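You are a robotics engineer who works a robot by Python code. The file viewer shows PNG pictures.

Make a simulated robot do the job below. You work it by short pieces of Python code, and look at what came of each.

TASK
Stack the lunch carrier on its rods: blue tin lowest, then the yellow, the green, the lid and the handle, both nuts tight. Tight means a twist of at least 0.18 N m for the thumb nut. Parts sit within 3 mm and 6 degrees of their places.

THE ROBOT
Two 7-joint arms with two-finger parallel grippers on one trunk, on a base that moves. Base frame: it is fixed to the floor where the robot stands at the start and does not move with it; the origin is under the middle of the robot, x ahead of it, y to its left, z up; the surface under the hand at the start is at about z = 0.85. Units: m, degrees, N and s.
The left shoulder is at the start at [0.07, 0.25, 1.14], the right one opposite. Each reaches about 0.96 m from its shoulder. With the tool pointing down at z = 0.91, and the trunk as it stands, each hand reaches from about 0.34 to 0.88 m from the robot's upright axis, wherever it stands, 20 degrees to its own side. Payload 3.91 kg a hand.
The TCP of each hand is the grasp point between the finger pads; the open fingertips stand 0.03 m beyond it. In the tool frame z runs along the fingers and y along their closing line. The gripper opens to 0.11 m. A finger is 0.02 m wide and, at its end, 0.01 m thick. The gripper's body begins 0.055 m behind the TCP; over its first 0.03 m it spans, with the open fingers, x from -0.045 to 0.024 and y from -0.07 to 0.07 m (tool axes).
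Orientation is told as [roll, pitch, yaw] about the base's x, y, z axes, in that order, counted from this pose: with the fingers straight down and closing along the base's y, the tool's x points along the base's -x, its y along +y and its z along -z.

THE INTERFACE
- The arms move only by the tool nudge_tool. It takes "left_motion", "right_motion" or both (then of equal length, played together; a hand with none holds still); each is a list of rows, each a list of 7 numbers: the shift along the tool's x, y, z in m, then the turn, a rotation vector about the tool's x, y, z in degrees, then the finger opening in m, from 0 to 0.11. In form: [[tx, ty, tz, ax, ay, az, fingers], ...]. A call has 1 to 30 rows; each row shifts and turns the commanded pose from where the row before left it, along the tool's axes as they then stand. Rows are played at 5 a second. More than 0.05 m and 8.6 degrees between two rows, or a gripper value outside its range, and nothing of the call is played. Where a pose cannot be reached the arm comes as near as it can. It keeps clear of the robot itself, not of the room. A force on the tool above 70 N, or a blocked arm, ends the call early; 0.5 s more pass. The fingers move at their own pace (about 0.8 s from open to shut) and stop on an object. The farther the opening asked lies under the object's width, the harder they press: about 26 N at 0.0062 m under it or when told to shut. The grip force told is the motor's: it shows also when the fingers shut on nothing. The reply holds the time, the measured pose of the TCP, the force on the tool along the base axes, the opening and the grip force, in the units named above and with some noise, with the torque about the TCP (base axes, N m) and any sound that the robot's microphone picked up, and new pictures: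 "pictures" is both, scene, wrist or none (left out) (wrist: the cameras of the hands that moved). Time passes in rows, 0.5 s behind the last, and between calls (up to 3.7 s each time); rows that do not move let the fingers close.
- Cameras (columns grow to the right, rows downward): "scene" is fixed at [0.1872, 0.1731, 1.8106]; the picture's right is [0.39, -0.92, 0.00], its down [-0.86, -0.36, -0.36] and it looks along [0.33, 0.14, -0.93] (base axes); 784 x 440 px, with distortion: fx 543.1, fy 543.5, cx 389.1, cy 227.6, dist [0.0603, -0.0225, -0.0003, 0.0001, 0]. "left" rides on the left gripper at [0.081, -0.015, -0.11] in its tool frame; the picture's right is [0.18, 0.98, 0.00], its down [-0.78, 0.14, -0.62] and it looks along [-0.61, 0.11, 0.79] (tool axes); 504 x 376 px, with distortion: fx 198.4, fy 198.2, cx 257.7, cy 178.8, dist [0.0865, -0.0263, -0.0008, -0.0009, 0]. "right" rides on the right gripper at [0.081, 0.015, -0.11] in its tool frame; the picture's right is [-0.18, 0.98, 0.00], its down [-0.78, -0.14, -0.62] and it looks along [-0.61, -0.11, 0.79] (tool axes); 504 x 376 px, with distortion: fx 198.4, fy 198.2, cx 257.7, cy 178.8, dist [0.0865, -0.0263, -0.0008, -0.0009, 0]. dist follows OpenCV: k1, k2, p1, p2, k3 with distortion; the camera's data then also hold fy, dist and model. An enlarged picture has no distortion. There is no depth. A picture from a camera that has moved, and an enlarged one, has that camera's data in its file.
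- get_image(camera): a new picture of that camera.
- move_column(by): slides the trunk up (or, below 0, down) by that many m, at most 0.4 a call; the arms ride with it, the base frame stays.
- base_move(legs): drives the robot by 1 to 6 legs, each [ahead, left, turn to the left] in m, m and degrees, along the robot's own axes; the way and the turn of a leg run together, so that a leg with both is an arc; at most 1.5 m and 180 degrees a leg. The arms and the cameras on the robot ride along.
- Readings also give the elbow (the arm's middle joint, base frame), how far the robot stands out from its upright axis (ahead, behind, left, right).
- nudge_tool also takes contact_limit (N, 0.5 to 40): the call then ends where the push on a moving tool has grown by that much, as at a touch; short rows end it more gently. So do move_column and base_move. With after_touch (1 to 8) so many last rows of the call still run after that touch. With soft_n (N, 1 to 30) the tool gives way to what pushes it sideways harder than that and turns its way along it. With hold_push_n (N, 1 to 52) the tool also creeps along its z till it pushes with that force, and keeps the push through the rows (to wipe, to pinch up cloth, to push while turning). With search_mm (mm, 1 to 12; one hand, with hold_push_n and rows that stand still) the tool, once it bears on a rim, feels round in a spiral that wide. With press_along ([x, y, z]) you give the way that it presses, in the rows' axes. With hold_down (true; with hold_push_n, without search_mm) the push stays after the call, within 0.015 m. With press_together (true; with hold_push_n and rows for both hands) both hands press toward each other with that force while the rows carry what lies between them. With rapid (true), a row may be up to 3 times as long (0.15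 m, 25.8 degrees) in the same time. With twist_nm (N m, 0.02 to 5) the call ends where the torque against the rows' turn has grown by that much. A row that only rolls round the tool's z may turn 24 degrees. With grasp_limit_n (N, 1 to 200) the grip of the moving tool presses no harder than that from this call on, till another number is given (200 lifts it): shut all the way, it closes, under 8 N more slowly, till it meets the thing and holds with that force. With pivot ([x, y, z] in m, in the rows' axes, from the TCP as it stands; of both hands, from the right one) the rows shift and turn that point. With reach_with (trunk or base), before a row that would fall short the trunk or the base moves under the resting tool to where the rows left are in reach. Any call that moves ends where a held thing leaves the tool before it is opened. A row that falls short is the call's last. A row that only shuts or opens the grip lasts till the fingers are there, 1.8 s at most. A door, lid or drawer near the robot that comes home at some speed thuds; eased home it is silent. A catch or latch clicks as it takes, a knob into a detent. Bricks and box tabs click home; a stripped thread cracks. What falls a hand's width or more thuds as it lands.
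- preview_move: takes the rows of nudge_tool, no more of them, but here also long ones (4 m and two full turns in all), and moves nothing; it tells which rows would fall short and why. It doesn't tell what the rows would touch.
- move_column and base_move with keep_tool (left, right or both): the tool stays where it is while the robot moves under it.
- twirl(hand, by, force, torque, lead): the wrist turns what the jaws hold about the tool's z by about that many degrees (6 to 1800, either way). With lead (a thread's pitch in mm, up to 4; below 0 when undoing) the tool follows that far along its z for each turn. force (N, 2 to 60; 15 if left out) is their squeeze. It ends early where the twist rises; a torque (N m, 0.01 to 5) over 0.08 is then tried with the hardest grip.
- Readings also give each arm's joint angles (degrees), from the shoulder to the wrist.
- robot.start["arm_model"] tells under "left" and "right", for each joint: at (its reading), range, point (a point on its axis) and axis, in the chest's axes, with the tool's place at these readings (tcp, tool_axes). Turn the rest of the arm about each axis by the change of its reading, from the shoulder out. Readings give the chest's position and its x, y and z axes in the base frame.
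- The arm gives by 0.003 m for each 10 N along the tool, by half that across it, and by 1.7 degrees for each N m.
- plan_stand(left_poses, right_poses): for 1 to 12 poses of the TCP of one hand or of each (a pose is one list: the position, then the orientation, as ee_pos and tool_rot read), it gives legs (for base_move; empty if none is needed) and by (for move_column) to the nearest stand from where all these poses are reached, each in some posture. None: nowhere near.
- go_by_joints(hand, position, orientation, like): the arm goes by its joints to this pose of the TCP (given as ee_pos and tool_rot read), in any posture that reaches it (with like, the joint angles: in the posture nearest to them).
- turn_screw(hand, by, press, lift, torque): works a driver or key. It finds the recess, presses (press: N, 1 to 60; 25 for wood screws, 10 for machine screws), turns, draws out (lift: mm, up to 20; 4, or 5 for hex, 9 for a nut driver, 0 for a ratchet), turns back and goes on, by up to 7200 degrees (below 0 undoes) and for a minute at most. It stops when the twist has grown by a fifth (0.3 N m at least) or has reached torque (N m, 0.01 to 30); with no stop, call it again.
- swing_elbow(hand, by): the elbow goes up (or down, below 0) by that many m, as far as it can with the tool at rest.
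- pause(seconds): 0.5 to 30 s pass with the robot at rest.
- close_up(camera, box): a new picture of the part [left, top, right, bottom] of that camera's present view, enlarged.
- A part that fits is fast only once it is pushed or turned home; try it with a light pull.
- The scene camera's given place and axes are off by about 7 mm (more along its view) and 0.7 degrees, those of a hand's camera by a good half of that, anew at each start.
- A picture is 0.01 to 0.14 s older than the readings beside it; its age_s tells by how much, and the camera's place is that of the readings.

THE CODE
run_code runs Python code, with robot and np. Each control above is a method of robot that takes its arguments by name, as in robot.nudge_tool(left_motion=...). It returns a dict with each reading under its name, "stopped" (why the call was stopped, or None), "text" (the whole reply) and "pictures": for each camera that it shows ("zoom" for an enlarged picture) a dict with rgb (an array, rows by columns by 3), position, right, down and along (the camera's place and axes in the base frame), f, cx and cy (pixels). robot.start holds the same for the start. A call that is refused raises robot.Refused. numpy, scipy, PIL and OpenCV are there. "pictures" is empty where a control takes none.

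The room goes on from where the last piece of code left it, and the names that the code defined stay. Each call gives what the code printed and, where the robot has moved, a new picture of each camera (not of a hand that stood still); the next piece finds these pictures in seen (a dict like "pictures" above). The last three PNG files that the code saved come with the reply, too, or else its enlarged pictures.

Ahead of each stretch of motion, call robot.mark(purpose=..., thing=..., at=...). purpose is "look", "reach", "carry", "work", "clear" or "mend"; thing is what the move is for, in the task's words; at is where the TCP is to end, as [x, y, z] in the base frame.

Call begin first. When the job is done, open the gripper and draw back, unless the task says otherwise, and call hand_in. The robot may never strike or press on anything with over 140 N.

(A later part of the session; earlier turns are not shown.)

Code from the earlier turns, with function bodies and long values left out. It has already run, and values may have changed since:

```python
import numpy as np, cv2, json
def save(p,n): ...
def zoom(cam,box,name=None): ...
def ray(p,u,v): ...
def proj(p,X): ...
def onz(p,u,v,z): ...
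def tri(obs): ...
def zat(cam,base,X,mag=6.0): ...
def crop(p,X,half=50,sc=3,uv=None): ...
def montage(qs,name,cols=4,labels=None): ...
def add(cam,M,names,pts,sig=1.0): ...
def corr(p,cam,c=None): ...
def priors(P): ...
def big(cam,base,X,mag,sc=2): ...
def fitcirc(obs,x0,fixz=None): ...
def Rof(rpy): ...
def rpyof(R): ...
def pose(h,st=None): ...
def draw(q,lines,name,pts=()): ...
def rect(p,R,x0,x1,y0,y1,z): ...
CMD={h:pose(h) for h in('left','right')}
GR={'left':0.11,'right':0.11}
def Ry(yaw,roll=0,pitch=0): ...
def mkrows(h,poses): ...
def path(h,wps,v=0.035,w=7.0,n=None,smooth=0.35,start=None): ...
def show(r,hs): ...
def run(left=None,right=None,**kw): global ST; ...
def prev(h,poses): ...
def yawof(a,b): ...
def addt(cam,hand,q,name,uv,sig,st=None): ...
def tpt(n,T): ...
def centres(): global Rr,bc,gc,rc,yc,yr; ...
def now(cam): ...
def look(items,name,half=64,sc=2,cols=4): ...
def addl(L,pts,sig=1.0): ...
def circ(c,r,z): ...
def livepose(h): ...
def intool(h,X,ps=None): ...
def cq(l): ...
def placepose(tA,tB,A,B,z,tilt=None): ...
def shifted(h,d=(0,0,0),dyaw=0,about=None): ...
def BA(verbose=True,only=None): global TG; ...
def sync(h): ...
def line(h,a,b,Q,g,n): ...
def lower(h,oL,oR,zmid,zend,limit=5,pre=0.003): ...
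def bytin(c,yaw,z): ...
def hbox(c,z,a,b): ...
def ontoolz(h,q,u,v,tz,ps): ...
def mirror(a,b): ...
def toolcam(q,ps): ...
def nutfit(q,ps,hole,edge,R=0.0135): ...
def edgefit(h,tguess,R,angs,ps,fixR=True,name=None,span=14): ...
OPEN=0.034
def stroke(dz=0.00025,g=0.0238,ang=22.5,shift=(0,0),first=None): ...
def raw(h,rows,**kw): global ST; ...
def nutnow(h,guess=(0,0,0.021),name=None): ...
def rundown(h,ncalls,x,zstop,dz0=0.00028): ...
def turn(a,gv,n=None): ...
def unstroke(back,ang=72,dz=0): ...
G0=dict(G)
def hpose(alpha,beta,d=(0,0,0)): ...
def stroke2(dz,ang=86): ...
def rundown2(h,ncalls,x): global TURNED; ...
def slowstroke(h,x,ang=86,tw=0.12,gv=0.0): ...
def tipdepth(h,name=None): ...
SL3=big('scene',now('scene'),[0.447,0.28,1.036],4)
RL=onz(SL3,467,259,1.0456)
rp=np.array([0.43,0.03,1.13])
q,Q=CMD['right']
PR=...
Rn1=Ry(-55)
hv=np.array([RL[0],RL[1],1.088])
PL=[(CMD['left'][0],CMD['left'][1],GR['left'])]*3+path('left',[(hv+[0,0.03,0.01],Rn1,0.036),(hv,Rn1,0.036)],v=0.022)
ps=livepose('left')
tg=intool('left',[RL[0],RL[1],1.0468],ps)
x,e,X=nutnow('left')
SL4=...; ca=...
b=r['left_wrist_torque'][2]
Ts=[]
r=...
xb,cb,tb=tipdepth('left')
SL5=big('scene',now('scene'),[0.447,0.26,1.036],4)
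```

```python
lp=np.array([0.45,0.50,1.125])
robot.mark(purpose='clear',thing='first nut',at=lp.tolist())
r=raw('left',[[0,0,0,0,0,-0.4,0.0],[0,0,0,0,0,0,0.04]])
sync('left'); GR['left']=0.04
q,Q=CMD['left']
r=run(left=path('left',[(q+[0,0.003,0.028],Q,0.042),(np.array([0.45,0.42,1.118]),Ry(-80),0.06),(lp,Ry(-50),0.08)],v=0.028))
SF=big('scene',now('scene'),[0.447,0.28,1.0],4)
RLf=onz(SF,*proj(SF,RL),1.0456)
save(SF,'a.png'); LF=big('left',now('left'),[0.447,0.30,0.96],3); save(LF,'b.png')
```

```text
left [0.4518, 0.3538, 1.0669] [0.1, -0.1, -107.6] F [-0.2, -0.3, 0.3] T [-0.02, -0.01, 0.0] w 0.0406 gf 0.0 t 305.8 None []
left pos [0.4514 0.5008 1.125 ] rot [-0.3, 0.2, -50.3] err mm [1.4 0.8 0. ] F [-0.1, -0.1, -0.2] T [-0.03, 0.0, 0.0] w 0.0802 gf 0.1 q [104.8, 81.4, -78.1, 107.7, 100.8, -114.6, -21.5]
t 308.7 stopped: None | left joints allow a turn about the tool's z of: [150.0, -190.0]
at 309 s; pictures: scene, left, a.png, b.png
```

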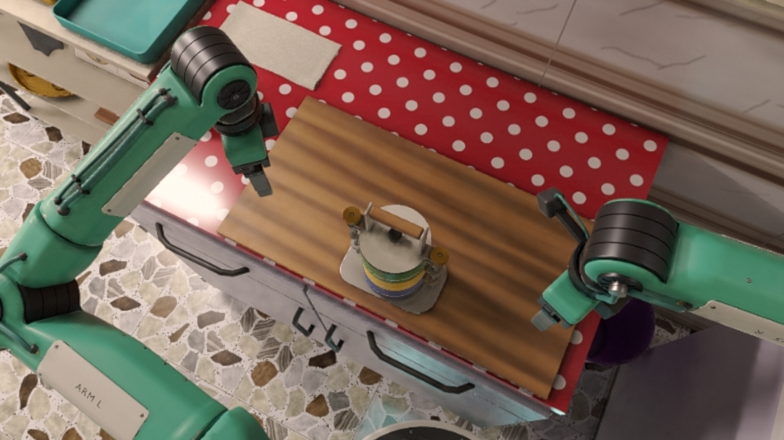

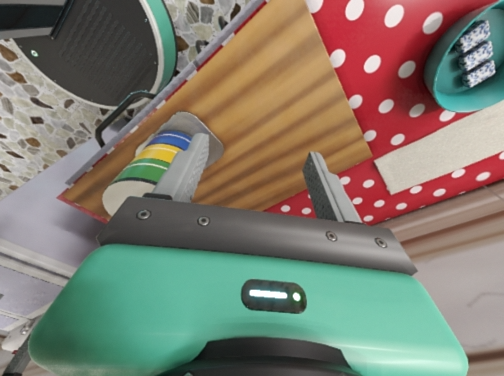

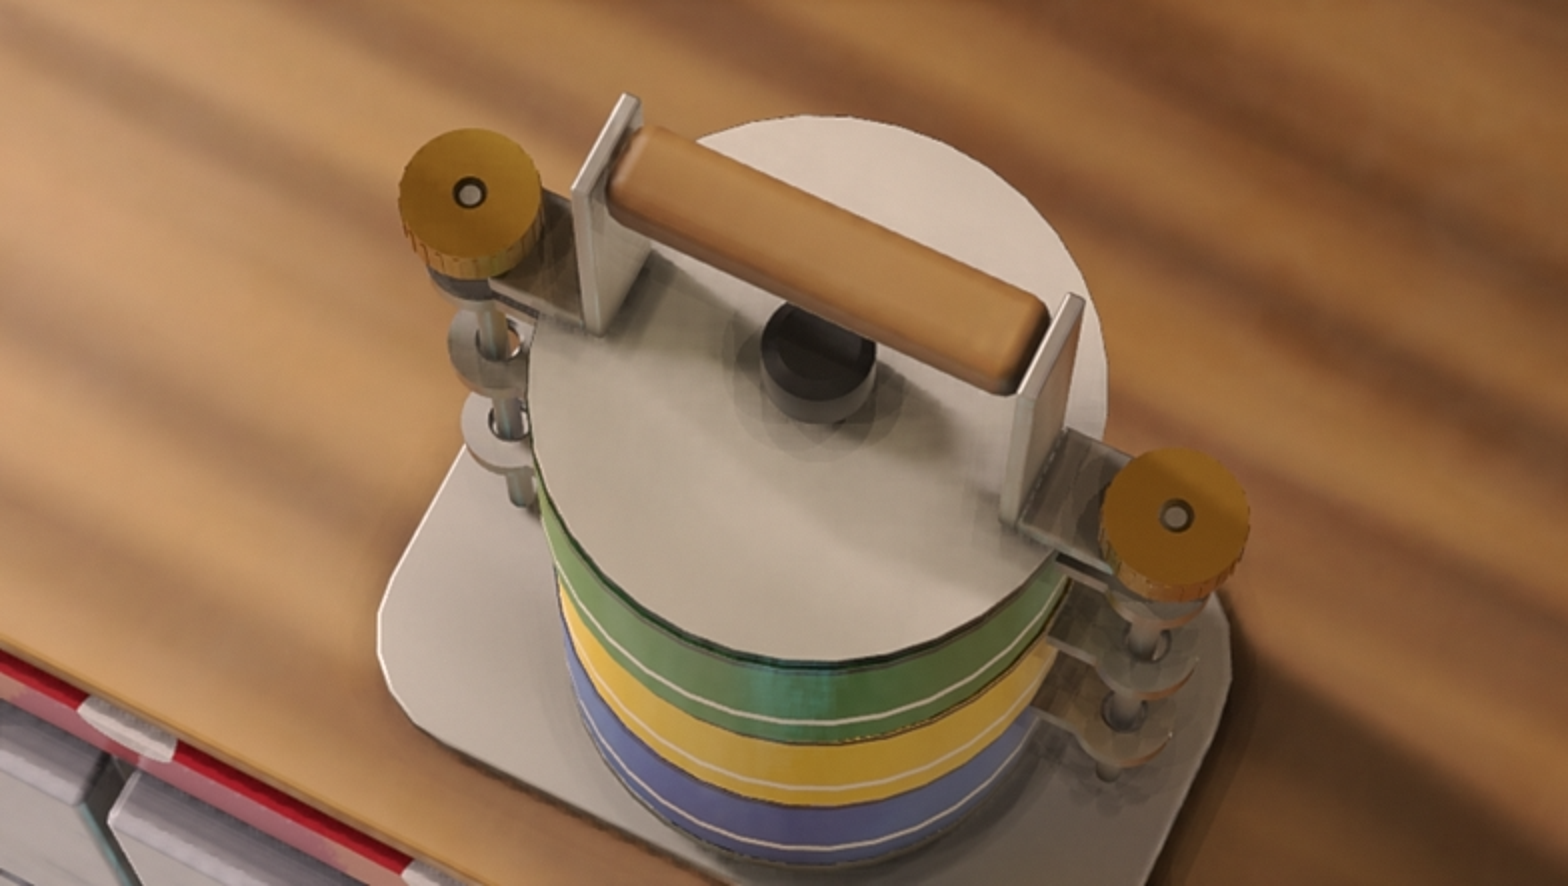

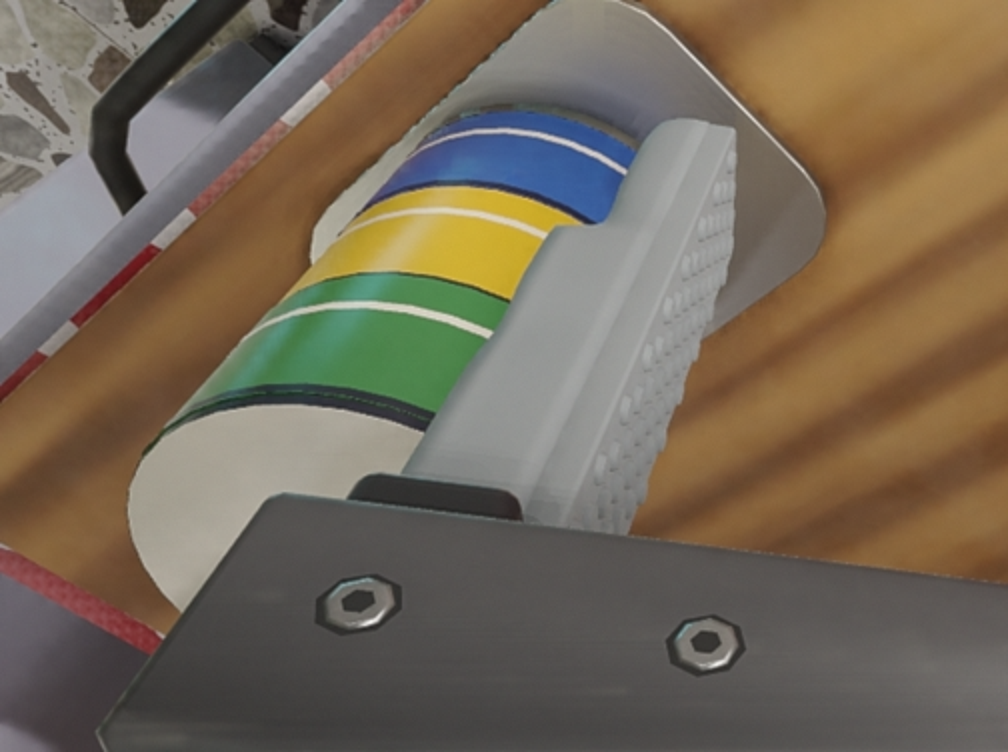

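```python
a=onz(SF,470,194,1.0456); b=onz(SF,1177,516,1.0456); m=(a+b)/2; print('rods',a,b,'shift since start mm',((m-(G0['rodLtop']+G0['rodRtop'])/2)*1000).round(1),'yaw',yawof(a,b)-yawof(G0['rodLtop'],G0['rodRtop']))
c,e=fitcirc([(SF,[(528,385),(565,520),(680,625),(820,661),(970,620),(1109,385),(1065,240),(950,143),(820,115),(700,140)])],[0.45,0.28,1.0265,0.056],fixz=1.0265); print('lid off mm',((c[:2]-m[:2])*1000).round(1),e)
hp=[onz(SF,*uv,1.1025) for uv in[(578,192),(632,94),(1024,397),(1078,295)]]; hcn=np.mean(hp,0); print('handle off mm',((hcn[:2]-m[:2])*1000).round(1),'yaw',yawof((hp[0]+hp[1])/2,(hp[2]+hp[3])/2)-yawof(a,b))
draw(SF,[(circ(m,0.056,z),'red') for z in(0.872,0.922,0.972,1.022)],'a.png')
```

```text
rods [0.4523 0.3541 1.0456] [0.4459 0.2064 1.0456] shift since start mm [-0.6 -2.7  0. ] yaw 1.0355689880348535
lid off mm [1.4 0.3] [ 0.2  0.2 -0.2  0.2 -0.2 -0.2  0.3  0.2 -0.1 -0.3]
handle off mm [-0.4 -1.2] yaw -0.21737471768338423
at 309 s; pictures: a.png
```

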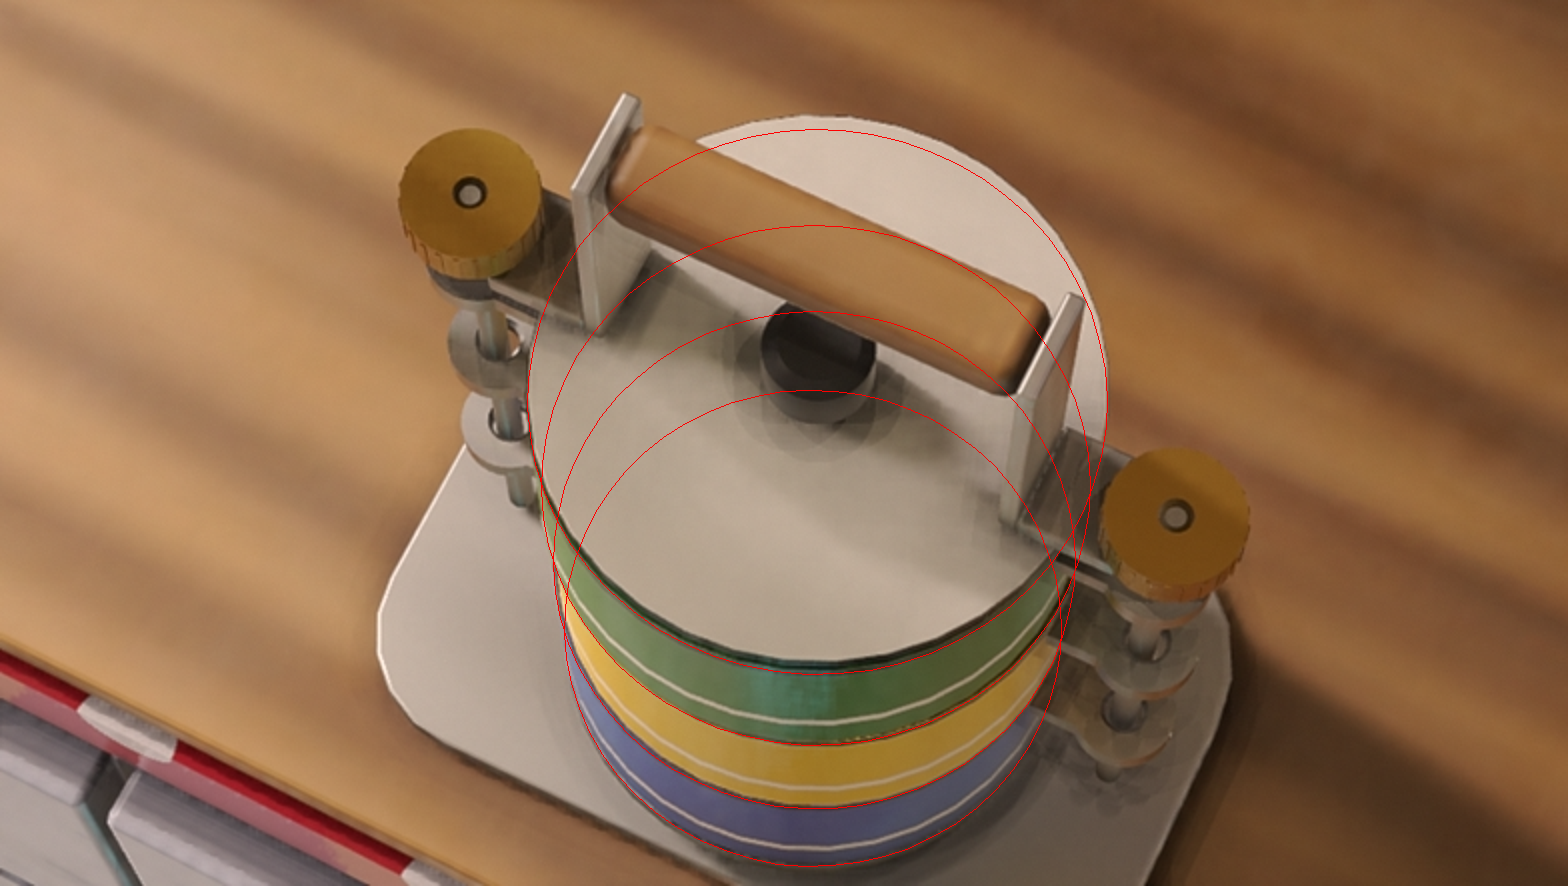

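Request:
hand_in()

```text
Handed in.
```

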